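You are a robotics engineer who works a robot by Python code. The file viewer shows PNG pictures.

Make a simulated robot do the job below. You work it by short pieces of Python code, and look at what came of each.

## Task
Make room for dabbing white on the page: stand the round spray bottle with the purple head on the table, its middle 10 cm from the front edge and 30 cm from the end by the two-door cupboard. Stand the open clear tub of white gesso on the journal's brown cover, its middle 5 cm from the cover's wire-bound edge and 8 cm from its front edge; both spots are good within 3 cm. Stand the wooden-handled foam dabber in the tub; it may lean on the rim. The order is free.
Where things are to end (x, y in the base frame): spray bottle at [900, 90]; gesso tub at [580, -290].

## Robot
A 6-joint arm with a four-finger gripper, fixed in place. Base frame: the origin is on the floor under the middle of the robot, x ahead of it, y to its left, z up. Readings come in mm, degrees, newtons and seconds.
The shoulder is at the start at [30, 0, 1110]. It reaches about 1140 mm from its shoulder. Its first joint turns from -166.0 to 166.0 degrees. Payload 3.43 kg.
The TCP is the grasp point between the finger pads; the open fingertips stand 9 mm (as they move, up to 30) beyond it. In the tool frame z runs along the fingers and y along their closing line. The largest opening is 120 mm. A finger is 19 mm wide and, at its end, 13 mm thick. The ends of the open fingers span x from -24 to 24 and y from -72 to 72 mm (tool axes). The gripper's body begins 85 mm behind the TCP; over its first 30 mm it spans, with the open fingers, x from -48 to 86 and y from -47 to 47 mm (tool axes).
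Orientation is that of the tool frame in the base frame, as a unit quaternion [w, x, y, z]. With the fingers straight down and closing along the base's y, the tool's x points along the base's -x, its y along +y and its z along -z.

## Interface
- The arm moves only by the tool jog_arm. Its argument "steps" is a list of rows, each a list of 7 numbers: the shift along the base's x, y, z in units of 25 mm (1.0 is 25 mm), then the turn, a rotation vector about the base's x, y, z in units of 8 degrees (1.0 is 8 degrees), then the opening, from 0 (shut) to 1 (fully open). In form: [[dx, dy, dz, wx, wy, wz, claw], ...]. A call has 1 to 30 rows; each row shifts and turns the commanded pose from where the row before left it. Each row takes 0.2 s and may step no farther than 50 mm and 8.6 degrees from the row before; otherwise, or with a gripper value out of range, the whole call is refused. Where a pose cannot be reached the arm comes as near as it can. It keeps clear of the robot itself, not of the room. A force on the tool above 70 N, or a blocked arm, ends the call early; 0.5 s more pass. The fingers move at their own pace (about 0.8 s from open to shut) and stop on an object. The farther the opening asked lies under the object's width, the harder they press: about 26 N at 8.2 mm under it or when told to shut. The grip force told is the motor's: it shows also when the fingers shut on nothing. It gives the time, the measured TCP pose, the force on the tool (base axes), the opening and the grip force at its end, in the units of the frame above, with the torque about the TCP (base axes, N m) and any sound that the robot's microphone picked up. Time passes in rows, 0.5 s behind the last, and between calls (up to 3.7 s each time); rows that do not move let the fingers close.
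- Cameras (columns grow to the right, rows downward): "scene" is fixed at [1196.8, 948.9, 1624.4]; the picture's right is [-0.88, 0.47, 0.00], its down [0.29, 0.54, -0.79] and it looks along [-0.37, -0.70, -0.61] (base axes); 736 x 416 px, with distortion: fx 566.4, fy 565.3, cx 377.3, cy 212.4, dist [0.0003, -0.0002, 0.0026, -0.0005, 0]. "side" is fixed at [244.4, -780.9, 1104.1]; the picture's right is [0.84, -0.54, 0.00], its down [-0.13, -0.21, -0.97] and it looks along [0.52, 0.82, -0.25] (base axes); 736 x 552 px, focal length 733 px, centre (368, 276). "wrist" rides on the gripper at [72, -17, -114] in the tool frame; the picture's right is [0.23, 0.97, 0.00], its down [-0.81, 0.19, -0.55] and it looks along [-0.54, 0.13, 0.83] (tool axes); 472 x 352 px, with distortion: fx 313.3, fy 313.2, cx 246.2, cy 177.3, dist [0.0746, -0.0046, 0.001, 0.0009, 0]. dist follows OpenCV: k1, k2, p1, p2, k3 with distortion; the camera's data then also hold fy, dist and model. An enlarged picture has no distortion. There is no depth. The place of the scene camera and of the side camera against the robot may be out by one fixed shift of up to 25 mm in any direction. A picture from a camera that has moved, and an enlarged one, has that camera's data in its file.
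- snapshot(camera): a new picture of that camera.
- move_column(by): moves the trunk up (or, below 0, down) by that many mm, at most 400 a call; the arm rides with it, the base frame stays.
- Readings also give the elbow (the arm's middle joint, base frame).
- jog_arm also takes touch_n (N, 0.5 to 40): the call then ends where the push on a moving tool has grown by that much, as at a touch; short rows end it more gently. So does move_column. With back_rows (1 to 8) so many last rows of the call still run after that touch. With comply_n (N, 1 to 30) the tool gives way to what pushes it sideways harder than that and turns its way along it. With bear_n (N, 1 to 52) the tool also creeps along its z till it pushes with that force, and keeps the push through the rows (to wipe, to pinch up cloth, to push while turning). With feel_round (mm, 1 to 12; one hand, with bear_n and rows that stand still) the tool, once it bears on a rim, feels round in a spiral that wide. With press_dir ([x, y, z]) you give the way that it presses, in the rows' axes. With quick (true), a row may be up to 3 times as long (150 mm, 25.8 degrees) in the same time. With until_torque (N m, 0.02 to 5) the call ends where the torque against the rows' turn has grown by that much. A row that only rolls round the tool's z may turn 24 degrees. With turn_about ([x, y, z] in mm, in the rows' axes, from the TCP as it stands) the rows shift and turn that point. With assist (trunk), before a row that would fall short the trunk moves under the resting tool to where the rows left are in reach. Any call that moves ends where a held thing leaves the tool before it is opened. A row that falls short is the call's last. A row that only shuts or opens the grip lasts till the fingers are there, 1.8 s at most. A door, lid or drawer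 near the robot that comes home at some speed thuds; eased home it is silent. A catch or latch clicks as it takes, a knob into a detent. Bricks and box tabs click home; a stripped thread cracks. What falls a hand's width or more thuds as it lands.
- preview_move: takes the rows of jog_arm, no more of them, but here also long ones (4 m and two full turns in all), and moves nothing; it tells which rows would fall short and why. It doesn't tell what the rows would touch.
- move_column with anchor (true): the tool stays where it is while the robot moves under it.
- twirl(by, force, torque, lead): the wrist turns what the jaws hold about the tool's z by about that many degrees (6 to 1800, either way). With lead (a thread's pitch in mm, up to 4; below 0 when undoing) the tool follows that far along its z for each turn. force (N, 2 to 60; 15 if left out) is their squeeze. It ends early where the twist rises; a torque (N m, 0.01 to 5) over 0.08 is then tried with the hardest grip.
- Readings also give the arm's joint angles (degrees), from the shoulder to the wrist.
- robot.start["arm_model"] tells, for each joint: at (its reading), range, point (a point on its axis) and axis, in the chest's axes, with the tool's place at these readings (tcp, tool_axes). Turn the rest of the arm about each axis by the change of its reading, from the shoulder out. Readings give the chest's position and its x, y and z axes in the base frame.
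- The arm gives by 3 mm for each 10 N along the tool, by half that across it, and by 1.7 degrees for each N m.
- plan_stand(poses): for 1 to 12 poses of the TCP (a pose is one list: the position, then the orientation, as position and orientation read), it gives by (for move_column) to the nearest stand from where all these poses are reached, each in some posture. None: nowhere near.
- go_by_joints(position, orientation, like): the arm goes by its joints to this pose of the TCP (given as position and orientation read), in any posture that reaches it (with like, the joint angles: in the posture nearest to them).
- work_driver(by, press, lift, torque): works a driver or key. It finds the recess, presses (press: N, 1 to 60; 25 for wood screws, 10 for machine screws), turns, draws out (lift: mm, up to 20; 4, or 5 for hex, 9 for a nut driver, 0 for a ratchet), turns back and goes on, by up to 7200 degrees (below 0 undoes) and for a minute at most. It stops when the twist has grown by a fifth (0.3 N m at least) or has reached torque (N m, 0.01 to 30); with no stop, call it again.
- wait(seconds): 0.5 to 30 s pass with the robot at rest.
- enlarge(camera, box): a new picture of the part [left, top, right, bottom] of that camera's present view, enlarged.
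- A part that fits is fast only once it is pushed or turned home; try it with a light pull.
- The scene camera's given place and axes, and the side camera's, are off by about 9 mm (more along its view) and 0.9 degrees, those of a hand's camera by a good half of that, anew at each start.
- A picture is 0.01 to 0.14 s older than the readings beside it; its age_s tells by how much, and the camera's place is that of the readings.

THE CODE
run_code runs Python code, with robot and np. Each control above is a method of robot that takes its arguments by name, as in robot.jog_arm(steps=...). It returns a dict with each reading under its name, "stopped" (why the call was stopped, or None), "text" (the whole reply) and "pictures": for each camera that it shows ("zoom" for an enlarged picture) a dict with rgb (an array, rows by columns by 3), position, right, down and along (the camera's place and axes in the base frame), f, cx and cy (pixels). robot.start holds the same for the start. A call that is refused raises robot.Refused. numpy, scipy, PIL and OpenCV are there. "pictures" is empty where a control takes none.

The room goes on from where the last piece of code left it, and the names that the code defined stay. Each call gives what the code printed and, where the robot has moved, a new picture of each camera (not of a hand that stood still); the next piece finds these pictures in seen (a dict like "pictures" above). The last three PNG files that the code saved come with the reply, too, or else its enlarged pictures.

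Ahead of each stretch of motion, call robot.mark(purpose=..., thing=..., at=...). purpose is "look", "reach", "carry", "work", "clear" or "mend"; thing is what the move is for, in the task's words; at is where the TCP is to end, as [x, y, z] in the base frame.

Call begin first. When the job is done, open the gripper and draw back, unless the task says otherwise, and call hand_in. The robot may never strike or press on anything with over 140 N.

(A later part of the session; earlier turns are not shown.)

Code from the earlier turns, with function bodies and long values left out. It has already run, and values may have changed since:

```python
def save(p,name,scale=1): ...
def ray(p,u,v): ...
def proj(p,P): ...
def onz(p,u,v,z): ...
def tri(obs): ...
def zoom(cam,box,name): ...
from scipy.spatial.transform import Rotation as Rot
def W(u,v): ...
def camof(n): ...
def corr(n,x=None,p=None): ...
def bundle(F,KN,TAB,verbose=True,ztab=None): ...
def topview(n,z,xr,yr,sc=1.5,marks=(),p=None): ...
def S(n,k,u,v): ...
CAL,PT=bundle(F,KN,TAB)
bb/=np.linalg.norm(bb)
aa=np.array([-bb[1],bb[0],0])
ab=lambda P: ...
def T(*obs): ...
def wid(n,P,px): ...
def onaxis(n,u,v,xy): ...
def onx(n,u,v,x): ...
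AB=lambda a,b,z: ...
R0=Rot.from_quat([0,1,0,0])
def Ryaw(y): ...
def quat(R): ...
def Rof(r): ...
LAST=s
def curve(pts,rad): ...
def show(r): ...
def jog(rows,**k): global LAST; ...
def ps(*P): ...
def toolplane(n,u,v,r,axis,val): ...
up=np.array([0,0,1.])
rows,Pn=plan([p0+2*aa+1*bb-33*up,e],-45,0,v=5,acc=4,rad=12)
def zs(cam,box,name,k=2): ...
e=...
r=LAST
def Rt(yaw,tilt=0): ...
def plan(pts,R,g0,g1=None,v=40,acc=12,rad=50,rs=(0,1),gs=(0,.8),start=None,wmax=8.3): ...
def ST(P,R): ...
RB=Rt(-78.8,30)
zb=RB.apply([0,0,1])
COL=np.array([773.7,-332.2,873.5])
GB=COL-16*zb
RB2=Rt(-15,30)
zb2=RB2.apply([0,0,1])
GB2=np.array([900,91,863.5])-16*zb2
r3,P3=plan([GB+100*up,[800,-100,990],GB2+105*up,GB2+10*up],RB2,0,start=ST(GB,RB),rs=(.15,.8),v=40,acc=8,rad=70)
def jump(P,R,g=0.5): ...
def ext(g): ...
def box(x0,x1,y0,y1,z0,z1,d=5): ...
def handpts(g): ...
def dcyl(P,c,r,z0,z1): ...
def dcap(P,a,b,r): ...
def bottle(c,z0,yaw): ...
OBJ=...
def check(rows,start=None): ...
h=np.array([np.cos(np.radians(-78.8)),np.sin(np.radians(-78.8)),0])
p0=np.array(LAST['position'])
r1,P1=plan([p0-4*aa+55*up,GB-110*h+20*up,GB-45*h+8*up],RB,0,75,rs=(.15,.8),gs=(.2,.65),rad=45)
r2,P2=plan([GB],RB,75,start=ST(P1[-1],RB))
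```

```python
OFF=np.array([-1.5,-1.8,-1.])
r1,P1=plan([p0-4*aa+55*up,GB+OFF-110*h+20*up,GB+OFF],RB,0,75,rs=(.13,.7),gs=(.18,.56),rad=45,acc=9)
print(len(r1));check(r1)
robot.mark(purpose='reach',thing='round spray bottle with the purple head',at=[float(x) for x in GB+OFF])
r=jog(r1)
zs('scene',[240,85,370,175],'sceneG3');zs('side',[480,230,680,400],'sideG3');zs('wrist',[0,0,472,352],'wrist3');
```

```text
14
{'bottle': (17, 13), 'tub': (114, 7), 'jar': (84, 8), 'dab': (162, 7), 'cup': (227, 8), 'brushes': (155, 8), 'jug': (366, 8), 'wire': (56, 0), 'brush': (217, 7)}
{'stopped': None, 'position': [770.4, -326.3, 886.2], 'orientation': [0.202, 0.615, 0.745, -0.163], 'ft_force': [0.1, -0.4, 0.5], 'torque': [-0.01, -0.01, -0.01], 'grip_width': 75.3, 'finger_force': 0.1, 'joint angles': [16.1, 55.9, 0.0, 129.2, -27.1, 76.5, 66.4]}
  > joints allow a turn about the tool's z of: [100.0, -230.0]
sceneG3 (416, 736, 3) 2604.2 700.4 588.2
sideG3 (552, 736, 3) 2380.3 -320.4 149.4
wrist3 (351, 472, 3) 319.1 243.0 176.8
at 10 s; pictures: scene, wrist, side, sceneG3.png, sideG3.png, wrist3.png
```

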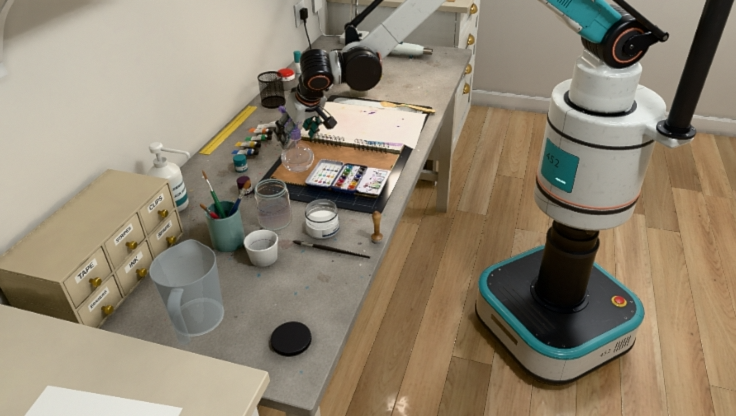

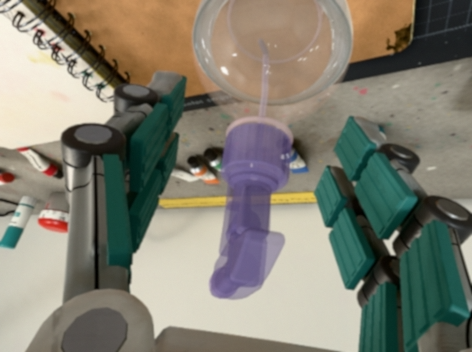

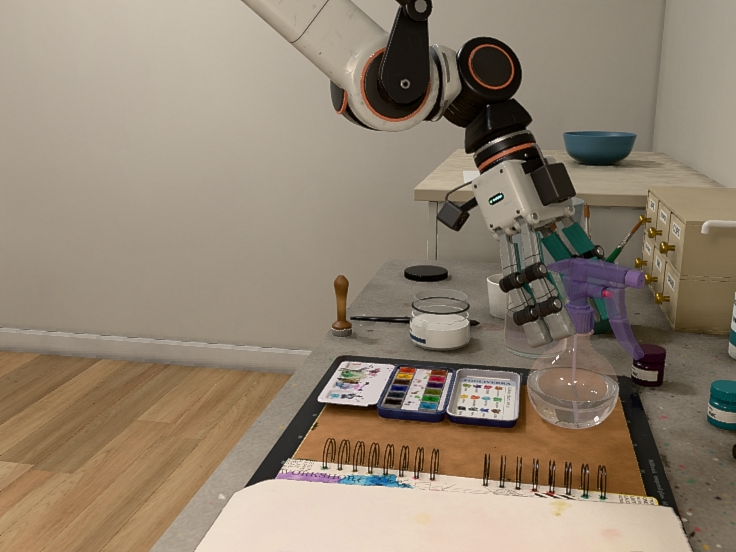

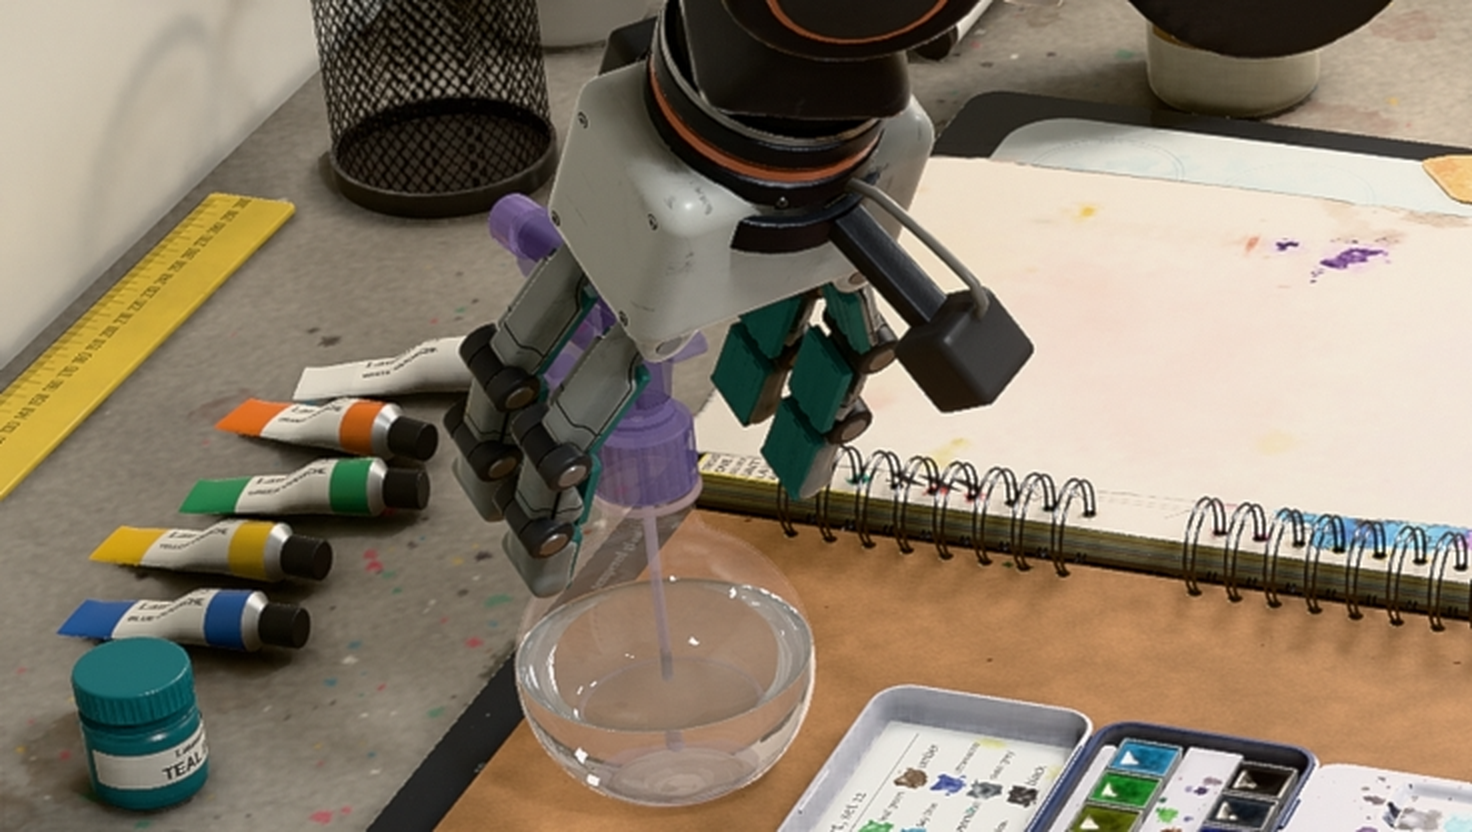

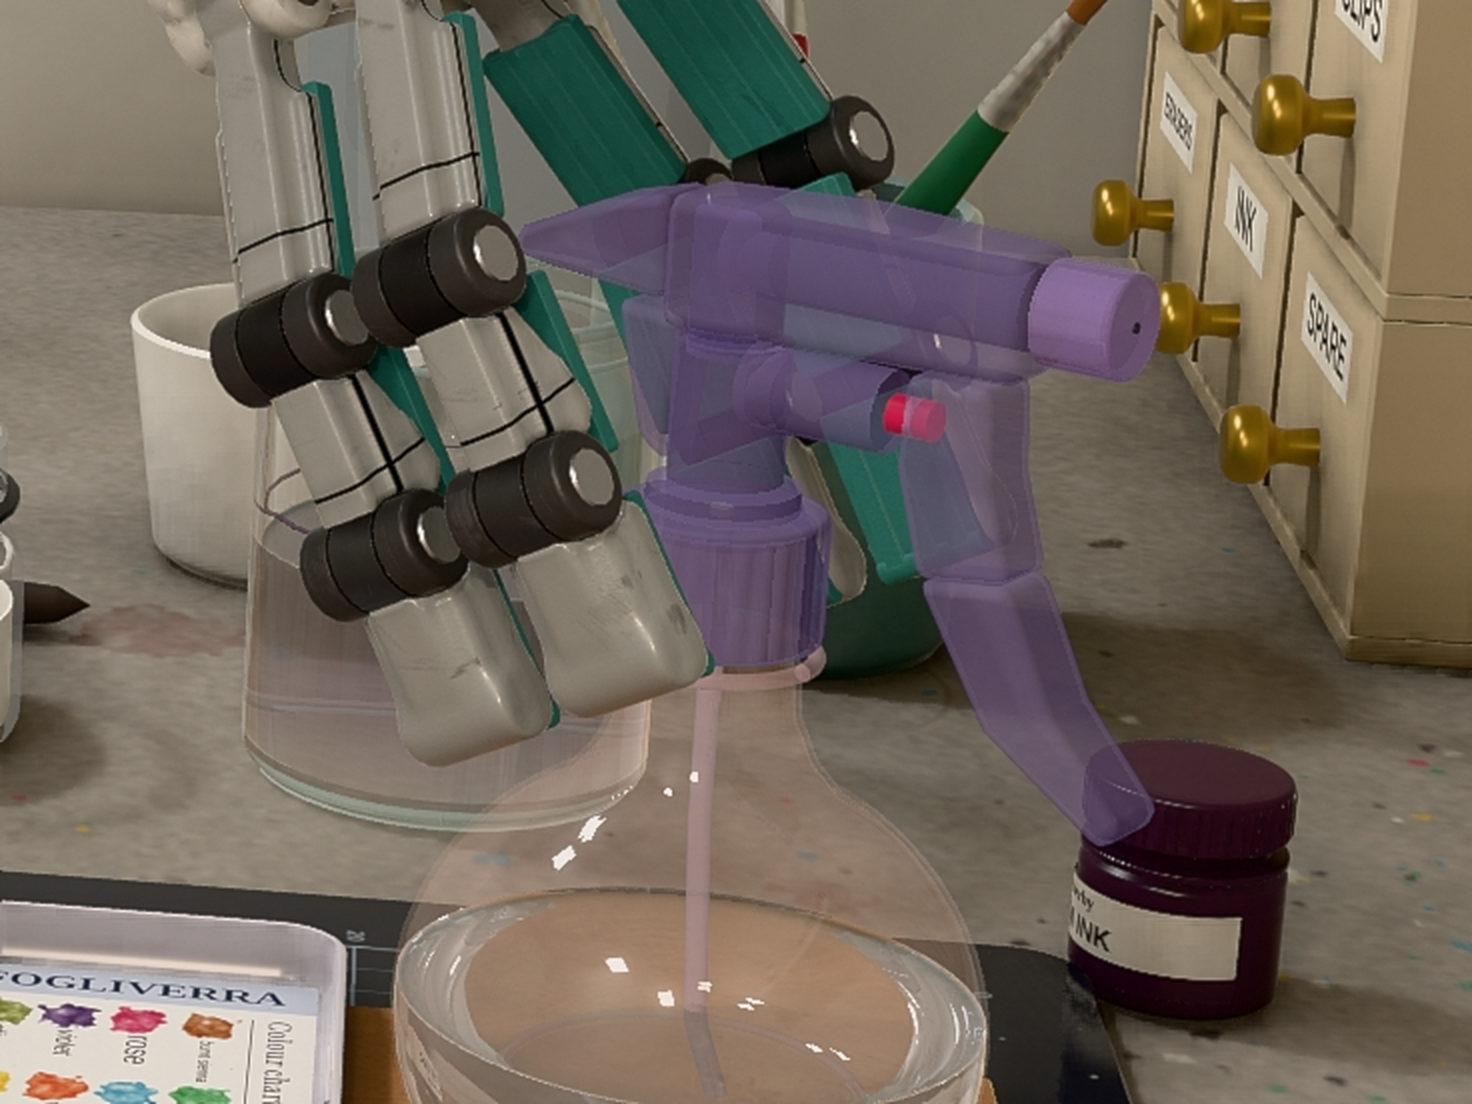

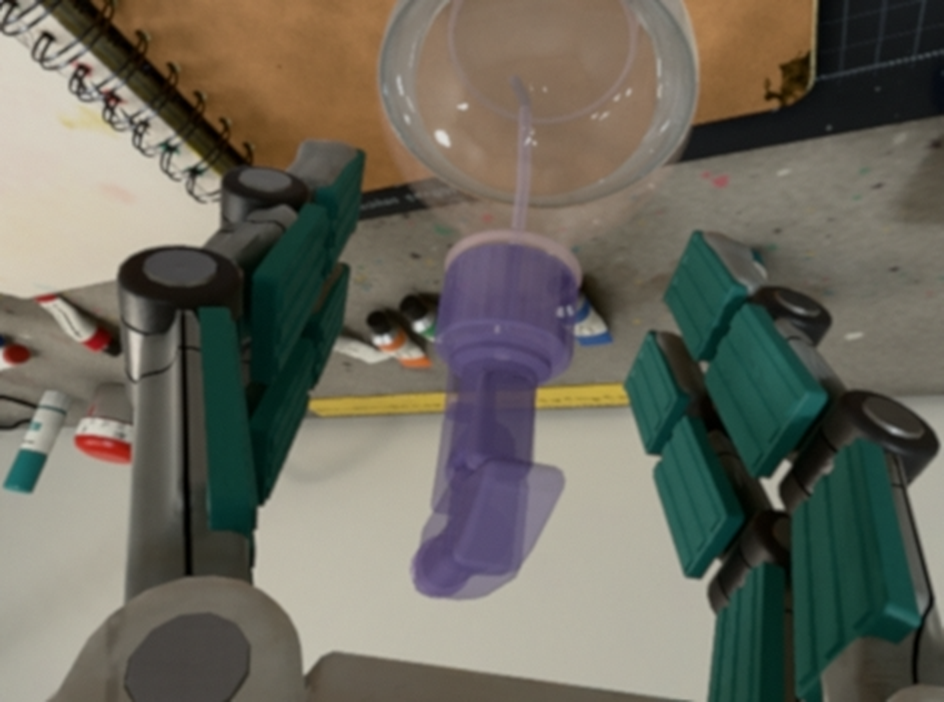

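```python
print('pads wrist',[toolplane(*S('wrist3',2,u,v),r,2,25.3) for u,v in [(362,150),(697,232),(655,331),(348,264)]])
print('collar wrist',toolplane(*S('wrist3',2,513,280),r,2,25.3),toolplane(*S('wrist3',2,506,340),r,2,7))
print('pads side',[toolplane(*S('sideG3',2,u,v),r,1,y) for u,v,y in [(714,672,-37.6),(557,724,-37.6),(888,584,37.6)]])
print('pads scene',[toolplane(*S('sceneG3',2,u,v),r,1,y) for u,v,y in [(711,379,-37.6),(745,425,-37.6),(762,450,-37.6),(795,500,-37.6)]])
print('collar',Rof(r).inv().apply(COL-np.array(r['position'])))
robot.mark(purpose='reach',thing='round spray bottle with the purple head',at=[float(x) for x in GB+OFF])
r=jog([[0,0,0,0,0,0,g/120] for g in (50,36,18)])
zs('side',[480,230,680,440],'sideG4');
```

```text
pads wrist [array([ 20.7, -36. ,  25.3]), array([20.3, 42.4, 25.3]), array([-7.5, 43.2, 25.3]), array([ -7.3, -35.7,  25.3])]
collar wrist [-2.   4.  25.3] [-8.   3.5  7. ]
pads side [array([-19.6, -37.6,  24.8]), array([  8.8, -37.6,  24.7]), array([-2.9, 37.6, 24.9])]
pads scene [array([-20.7, -37.6,  26.3]), array([ -2. , -37.6,  24.8]), array([  7.6, -37.6,  24.8]), array([ 26.3, -37.6,  25.2])]
collar [ 0.8  2.  14.2]
{'stopped': None, 'position': [770.6, -326.4, 885.9], 'orientation': [0.199, 0.615, 0.745, -0.164], 'ft_force': [-0.1, 0.2, 0.2], 'torque': [0.02, 0.05, 0.04], 'grip_width': 30.5, 'finger_force': 26.1, 'joint angles': [16.1, 56.0, 0.0, 129.1, -27.1, 76.7, 66.3]}
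  > mean force: [-0.07, 0.1, 0.2]
  > joints allow a turn about the tool's z of: [100.0, -230.0]
sideG4 (552, 736, 3) 1926.9 -189.3 120.9
at 11 s; pictures: scene, wrist, side, sideG4.png
```

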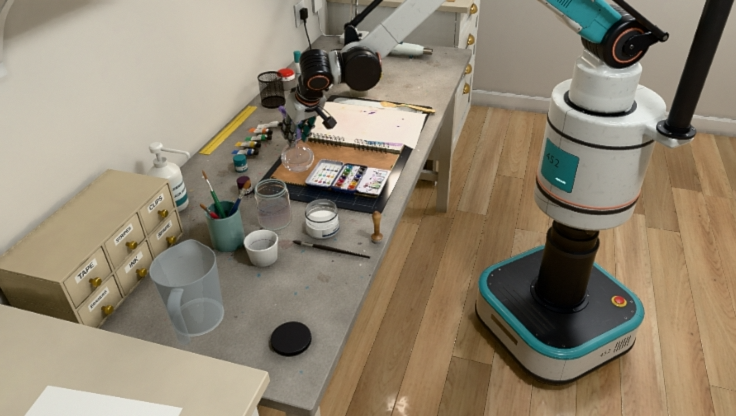

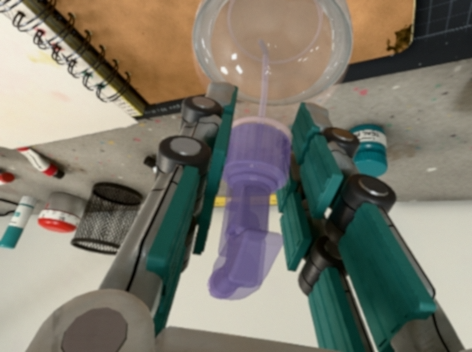

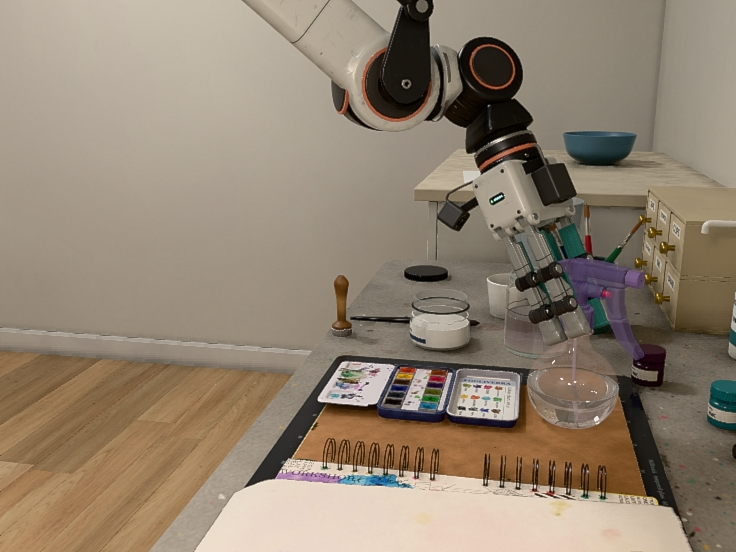

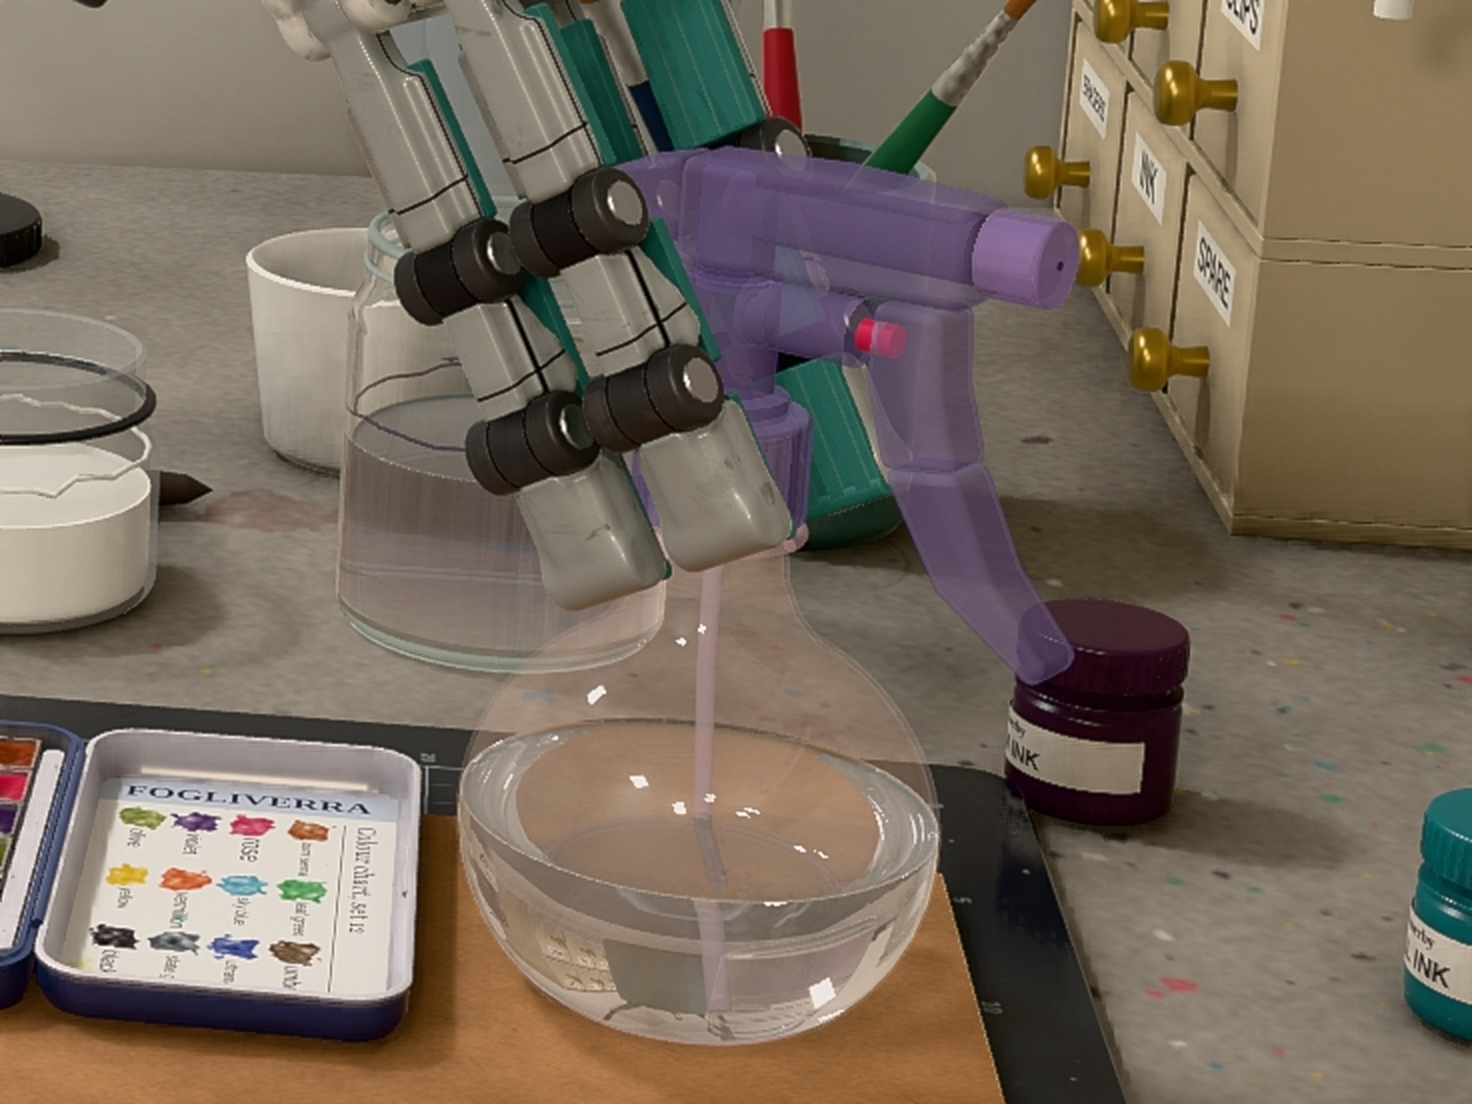

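```python
p0=np.array(LAST['position'])
GB2=np.array([900,91,0])-16*zb2;GB2[2]=p0[2]-10.3
r3,P3=plan([p0+100*up,[800,-100,p0[2]+103],GB2+105*up,GB2+10*up],RB2,18,rs=(.15,.8),v=38,acc=8,rad=70)
print(len(r3),GB2)
robot.mark(purpose='carry',thing='round spray bottle with the purple head',at=[float(x) for x in GB2])
r=jog(r3)
zs('scene',[220,190,400,310],'sceneG5');zs('side',[340,170,520,320],'sideG5');
```

```text
20 [892.3  93.1 875.6]
{'stopped': None, 'position': [893.4, 95.0, 884.7], 'orientation': [0.256, 0.126, 0.958, -0.034], 'ft_force': [-0.8, -0.2, -2.5], 'torque': [0.04, 0.03, 0.02], 'grip_width': 30.5, 'finger_force': 25.5, 'joint angles': [-9.6, 57.0, 0.0, 128.0, -13.7, 62.7, 28.1]}
  > joints allow a turn about the tool's z of: [140.0, -200.0]
sceneG5 (416, 736, 3) 1960.3 600.8 77.9
sideG5 (552, 736, 3) 2697.7 139.8 390.1
at 16 s; pictures: scene, wrist, side, sceneG5.png, sideG5.png
```

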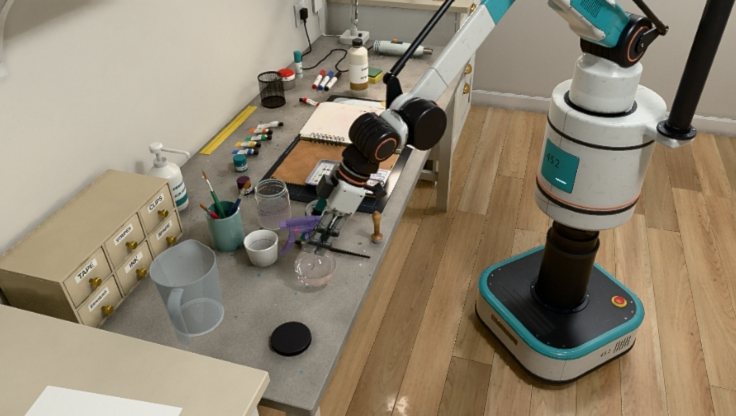

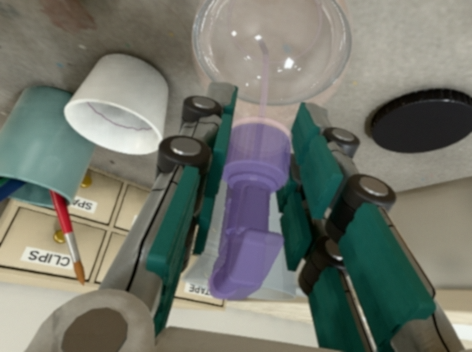

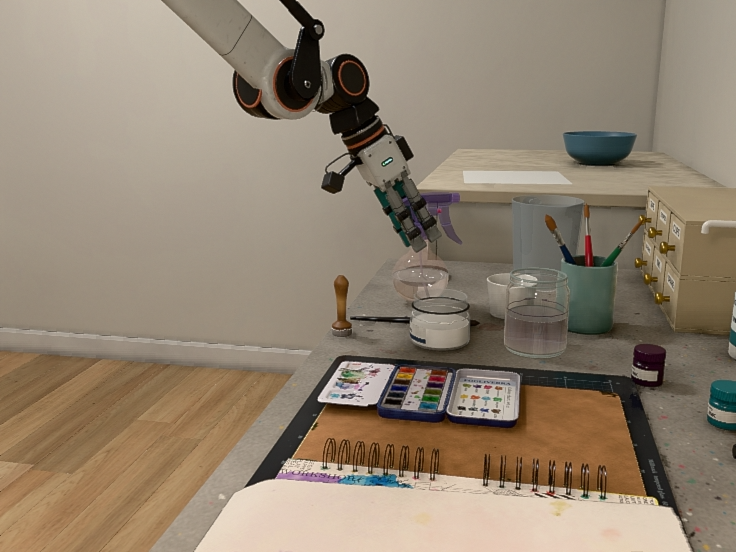

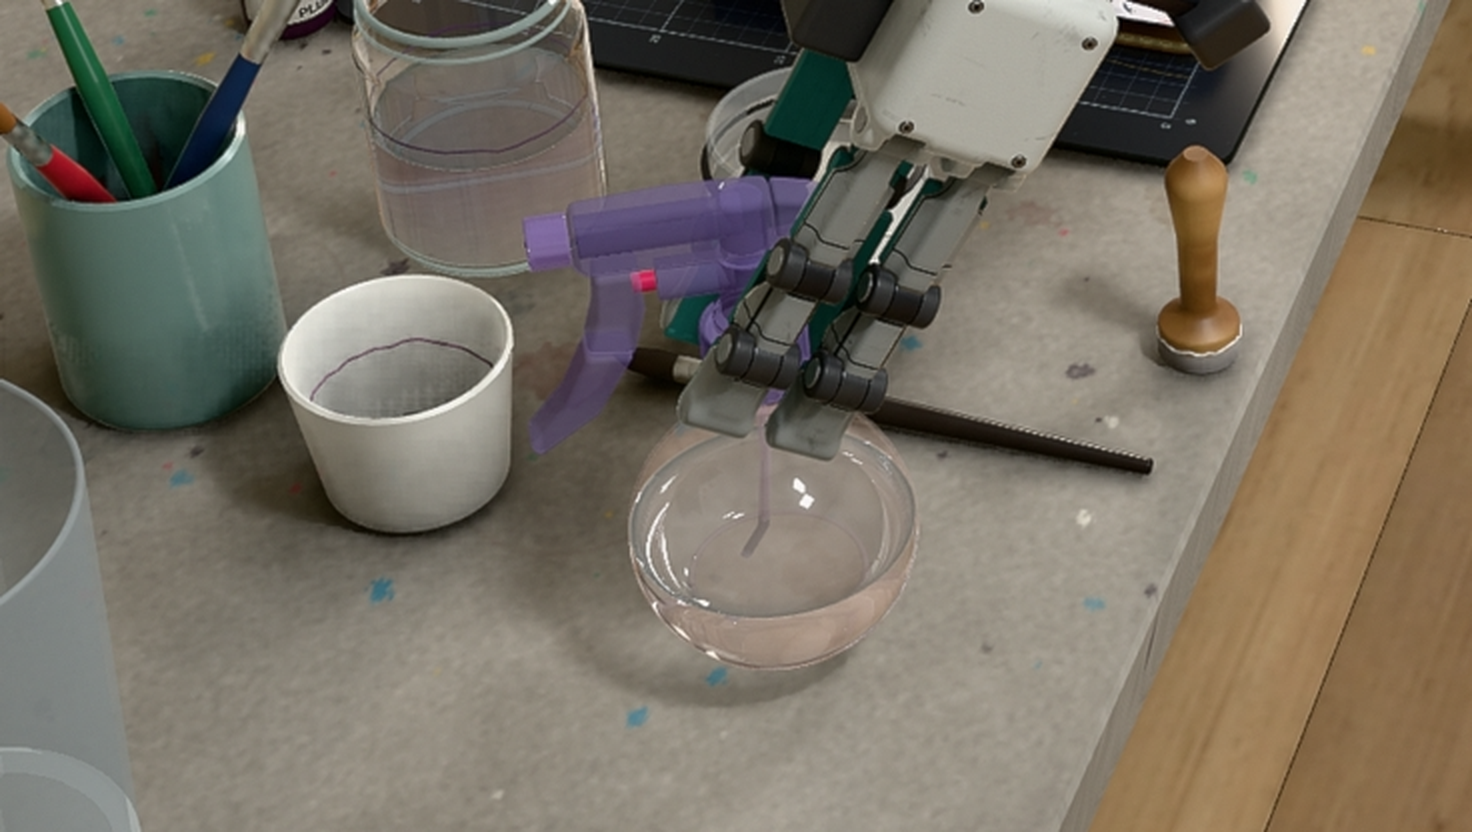

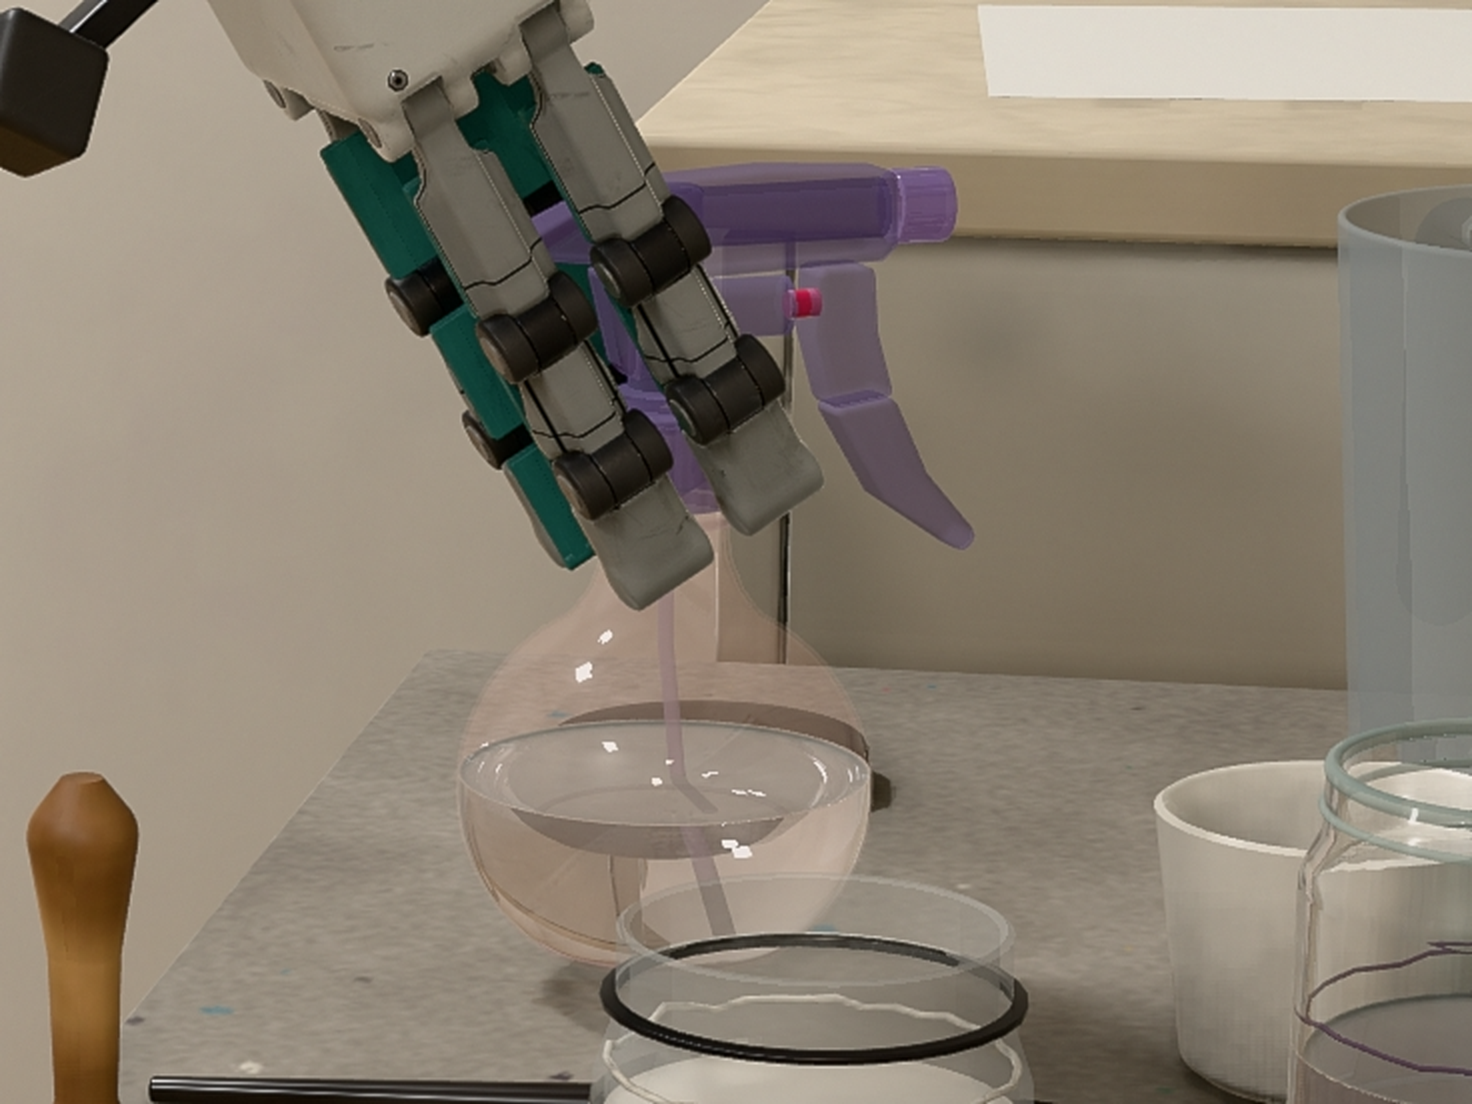

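```python
print('water centre',T(S('sideG5',2,665,773),S('sceneG5',2,775,518)))
r=jog([[0,0,-d/25,0,0,0,18/120] for d in (3,3,2,1.5,1.5,1.5,1.5)],touch_n=2.5)
```

```text
water centre (array([902.4,  94. , 806.3]), [0.3, 0.3])
{'stopped': "stopped in row 7: the force on the tool changed by as much as was asked; the commanded pose now lies on the row's line, as far along as the tool got", 'position': [892.9, 95.3, 874.6], 'orientation': [0.256, 0.126, 0.958, -0.034], 'ft_force': [-0.5, 0.7, -0.4], 'torque': [0.01, 0.04, -0.02], 'grip_width': 30.5, 'finger_force': 26.0, 'joint angles': [-9.6, 57.9, 0.0, 128.9, -13.6, 62.8, 28.0]}
  > joints allow a turn about the tool's z of: [140.0, -200.0]
  > stopped in row 7: the force on the tool changed by as much as was asked; the commanded pose now lies on the row's line, as far along as the tool got
at 18 s; pictures: scene, wrist, side
```

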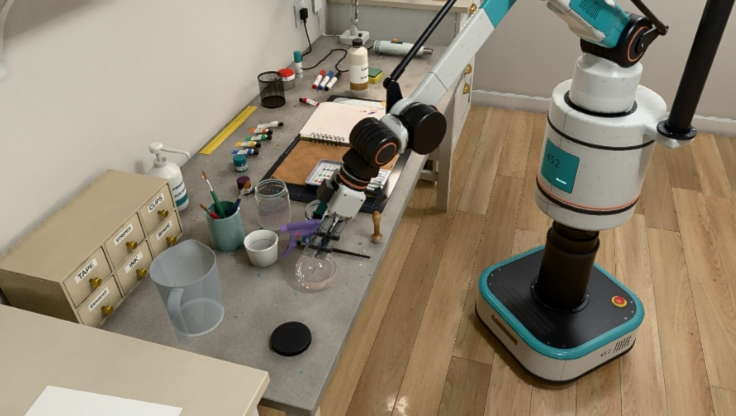

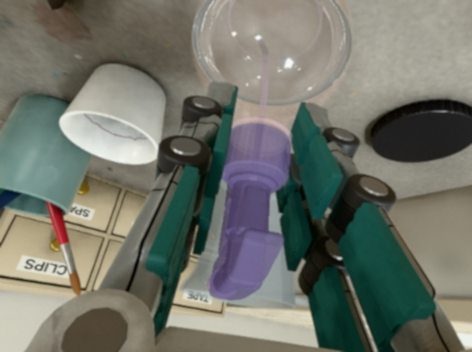

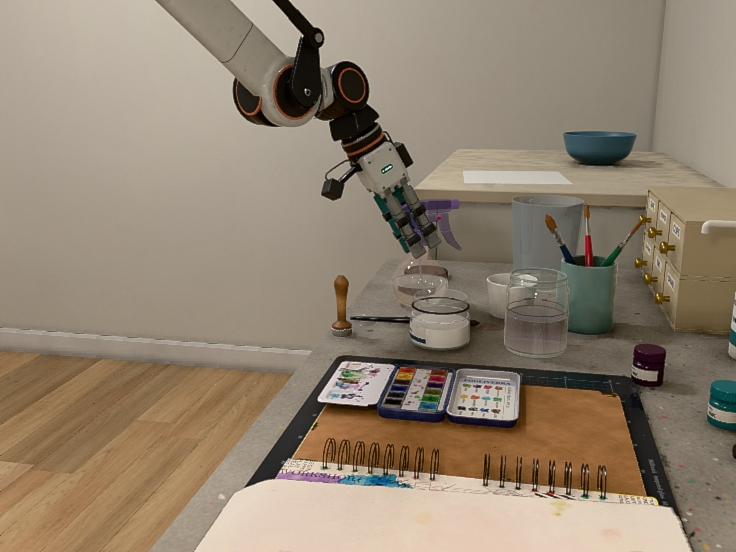

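```python
OBJ['bottle']=bottle((902,94),760,-15)
h2=np.array([np.cos(np.radians(-15)),np.sin(np.radians(-15)),0])
p0=np.array(LAST['position'])
GT=np.array([820.7,-60.9,799])+OFF;RT=Rt(-15,0)
ro=[[0,0,0,0,0,0,g/120] for g in (40,62,75)]
r4,P4=plan([p0-95*h2+22*up,[808,-20,892],GT+80*up,GT],RT,75,112,rs=(.12,.62),gs=(.3,.65),rad=45,acc=9,v=36)
print(len(r4),P4);check(r4)
r4,P4=plan([p0-100*h2+22*up,GT+98*up,GT],RT,75,112,rs=(.12,.62),gs=(.3,.65),rad=45,acc=9,v=36)
print(len(r4),P4);check(r4)
print(robot.preview_move(steps=ro+r4)['text'])
```

```text
14 [[892.9  95.3 874.6]
 [888.3  96.5 875.7]
 [876.   99.8 878.6]
 [856.1 105.2 883.4]
 [828.2 110.8 890.1]
 [804.8  93.1 895.2]
 [804.   60.7 894.7]
 [805.6  28.1 893.6]
 [807.8  -4.3 891.7]
 [812.3 -36.1 886.5]
 [818.  -58.3 865.9]
 [819.2 -62.6 837.1]
 [819.2 -62.7 815.9]
 [819.2 -62.7 802.9]
 [819.2 -62.7 798. ]]
{'bottle': (17, 0), 'tub': (14, 10), 'jar': (31, 13), 'dab': (43, 5), 'cup': (77, 0), 'brushes': (89, 10), 'jug': (155, 0), 'wire': (276, 12), 'brush': (15, 13)}
14 [[892.9  95.3 874.6]
 [888.1  96.6 875.7]
 [875.4 100.  878.6]
 [854.7 105.5 883.3]
 [825.9 112.  889.9]
 [802.   94.5 896. ]
 [803.8  61.  896.4]
 [808.   27.5 896.3]
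 [812.1  -5.9 896.2]
 [816.3 -39.  892.7]
 [818.9 -60.5 868.6]
 [819.2 -62.7 838.5]
 [819.2 -62.7 816.5]
 [819.2 -62.7 803.1]
 [819.2 -62.7 798. ]]
{'bottle': (15, 6), 'tub': (14, 10), 'jar': (31, 13), 'dab': (42, 5), 'cup': (77, 0), 'brushes': (89, 10), 'jug': (155, 0), 'wire': (276, 12), 'brush': (15, 13)}
every row is in reach
at 18 s; pictures: scene, wrist, side
```

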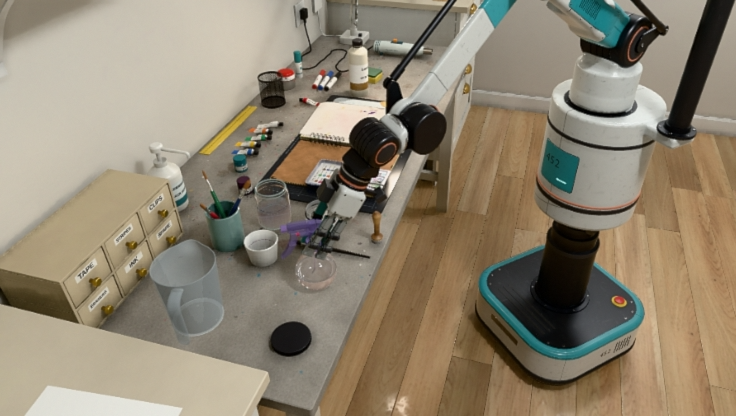

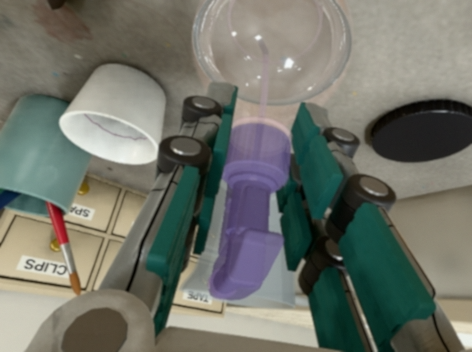

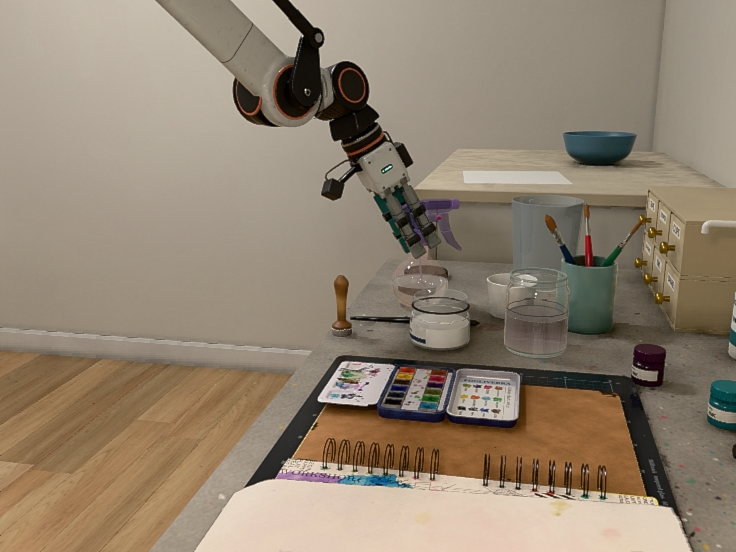

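```python
r4,P4=plan([p0-112*h2+25*up,[800,-15,898],GT+85*up,GT],RT,75,114,rs=(.12,.62),gs=(.3,.62),rad=45,acc=9,v=36)
print(len(r4));check(r4)
robot.mark(purpose='clear',thing='round spray bottle with the purple head',at=[float(x) for x in p0])
r=jog(ro)
robot.mark(purpose='reach',thing='open clear tub of white gesso',at=[float(x) for x in GT])
r=jog(r4)
zs('scene',[255,170,395,260],'sceneG6');zs('side',[360,250,520,370],'sideG6');zs('wrist',[0,0,472,352],'wrist6');
```

```text
14
{'bottle': (17, 0), 'tub': (15, 11), 'jar': (31, 13), 'dab': (35, 5), 'cup': (77, 0), 'brushes': (89, 10), 'jug': (155, 0), 'wire': (275, 12), 'brush': (16, 13)}
{'stopped': None, 'position': [892.4, 93.1, 875.0], 'orientation': [0.26, 0.127, 0.957, -0.034], 'ft_force': [0.5, 0.0, 0.2], 'torque': [-0.03, -0.02, 0.0], 'grip_width': 75.1, 'finger_force': 0.1, 'joint angles': [-9.5, 57.8, 0.0, 129.2, -13.6, 62.3, 28.0]}
  > mean force: [-0.13, 0.02, -0.02]
  > joints allow a turn about the tool's z of: [140.0, -200.0]
{'stopped': None, 'position': [819.2, -66.1, 800.3], 'orientation': [0.001, 0.13, 0.992, -0.001], 'ft_force': [0.3, -0.1, 0.7], 'torque': [-0.01, -0.01, 0.0], 'grip_width': 114.0, 'finger_force': 0.0, 'joint angles': [4.8, 66.1, 0.0, 127.1, 0.0, 89.6, 10.2]}
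  > joints allow a turn about the tool's z of: [160.0, -180.0]
sceneG6 (416, 736, 3) 2611.4 609.0 196.3
sideG6 (552, 736, 3) 3372.1 36.8 119.6
wrist6 (351, 472, 3) 319.1 243.0 176.8
at 23 s; pictures: scene, wrist, side, sceneG6.png, sideG6.png, wrist6.png
```

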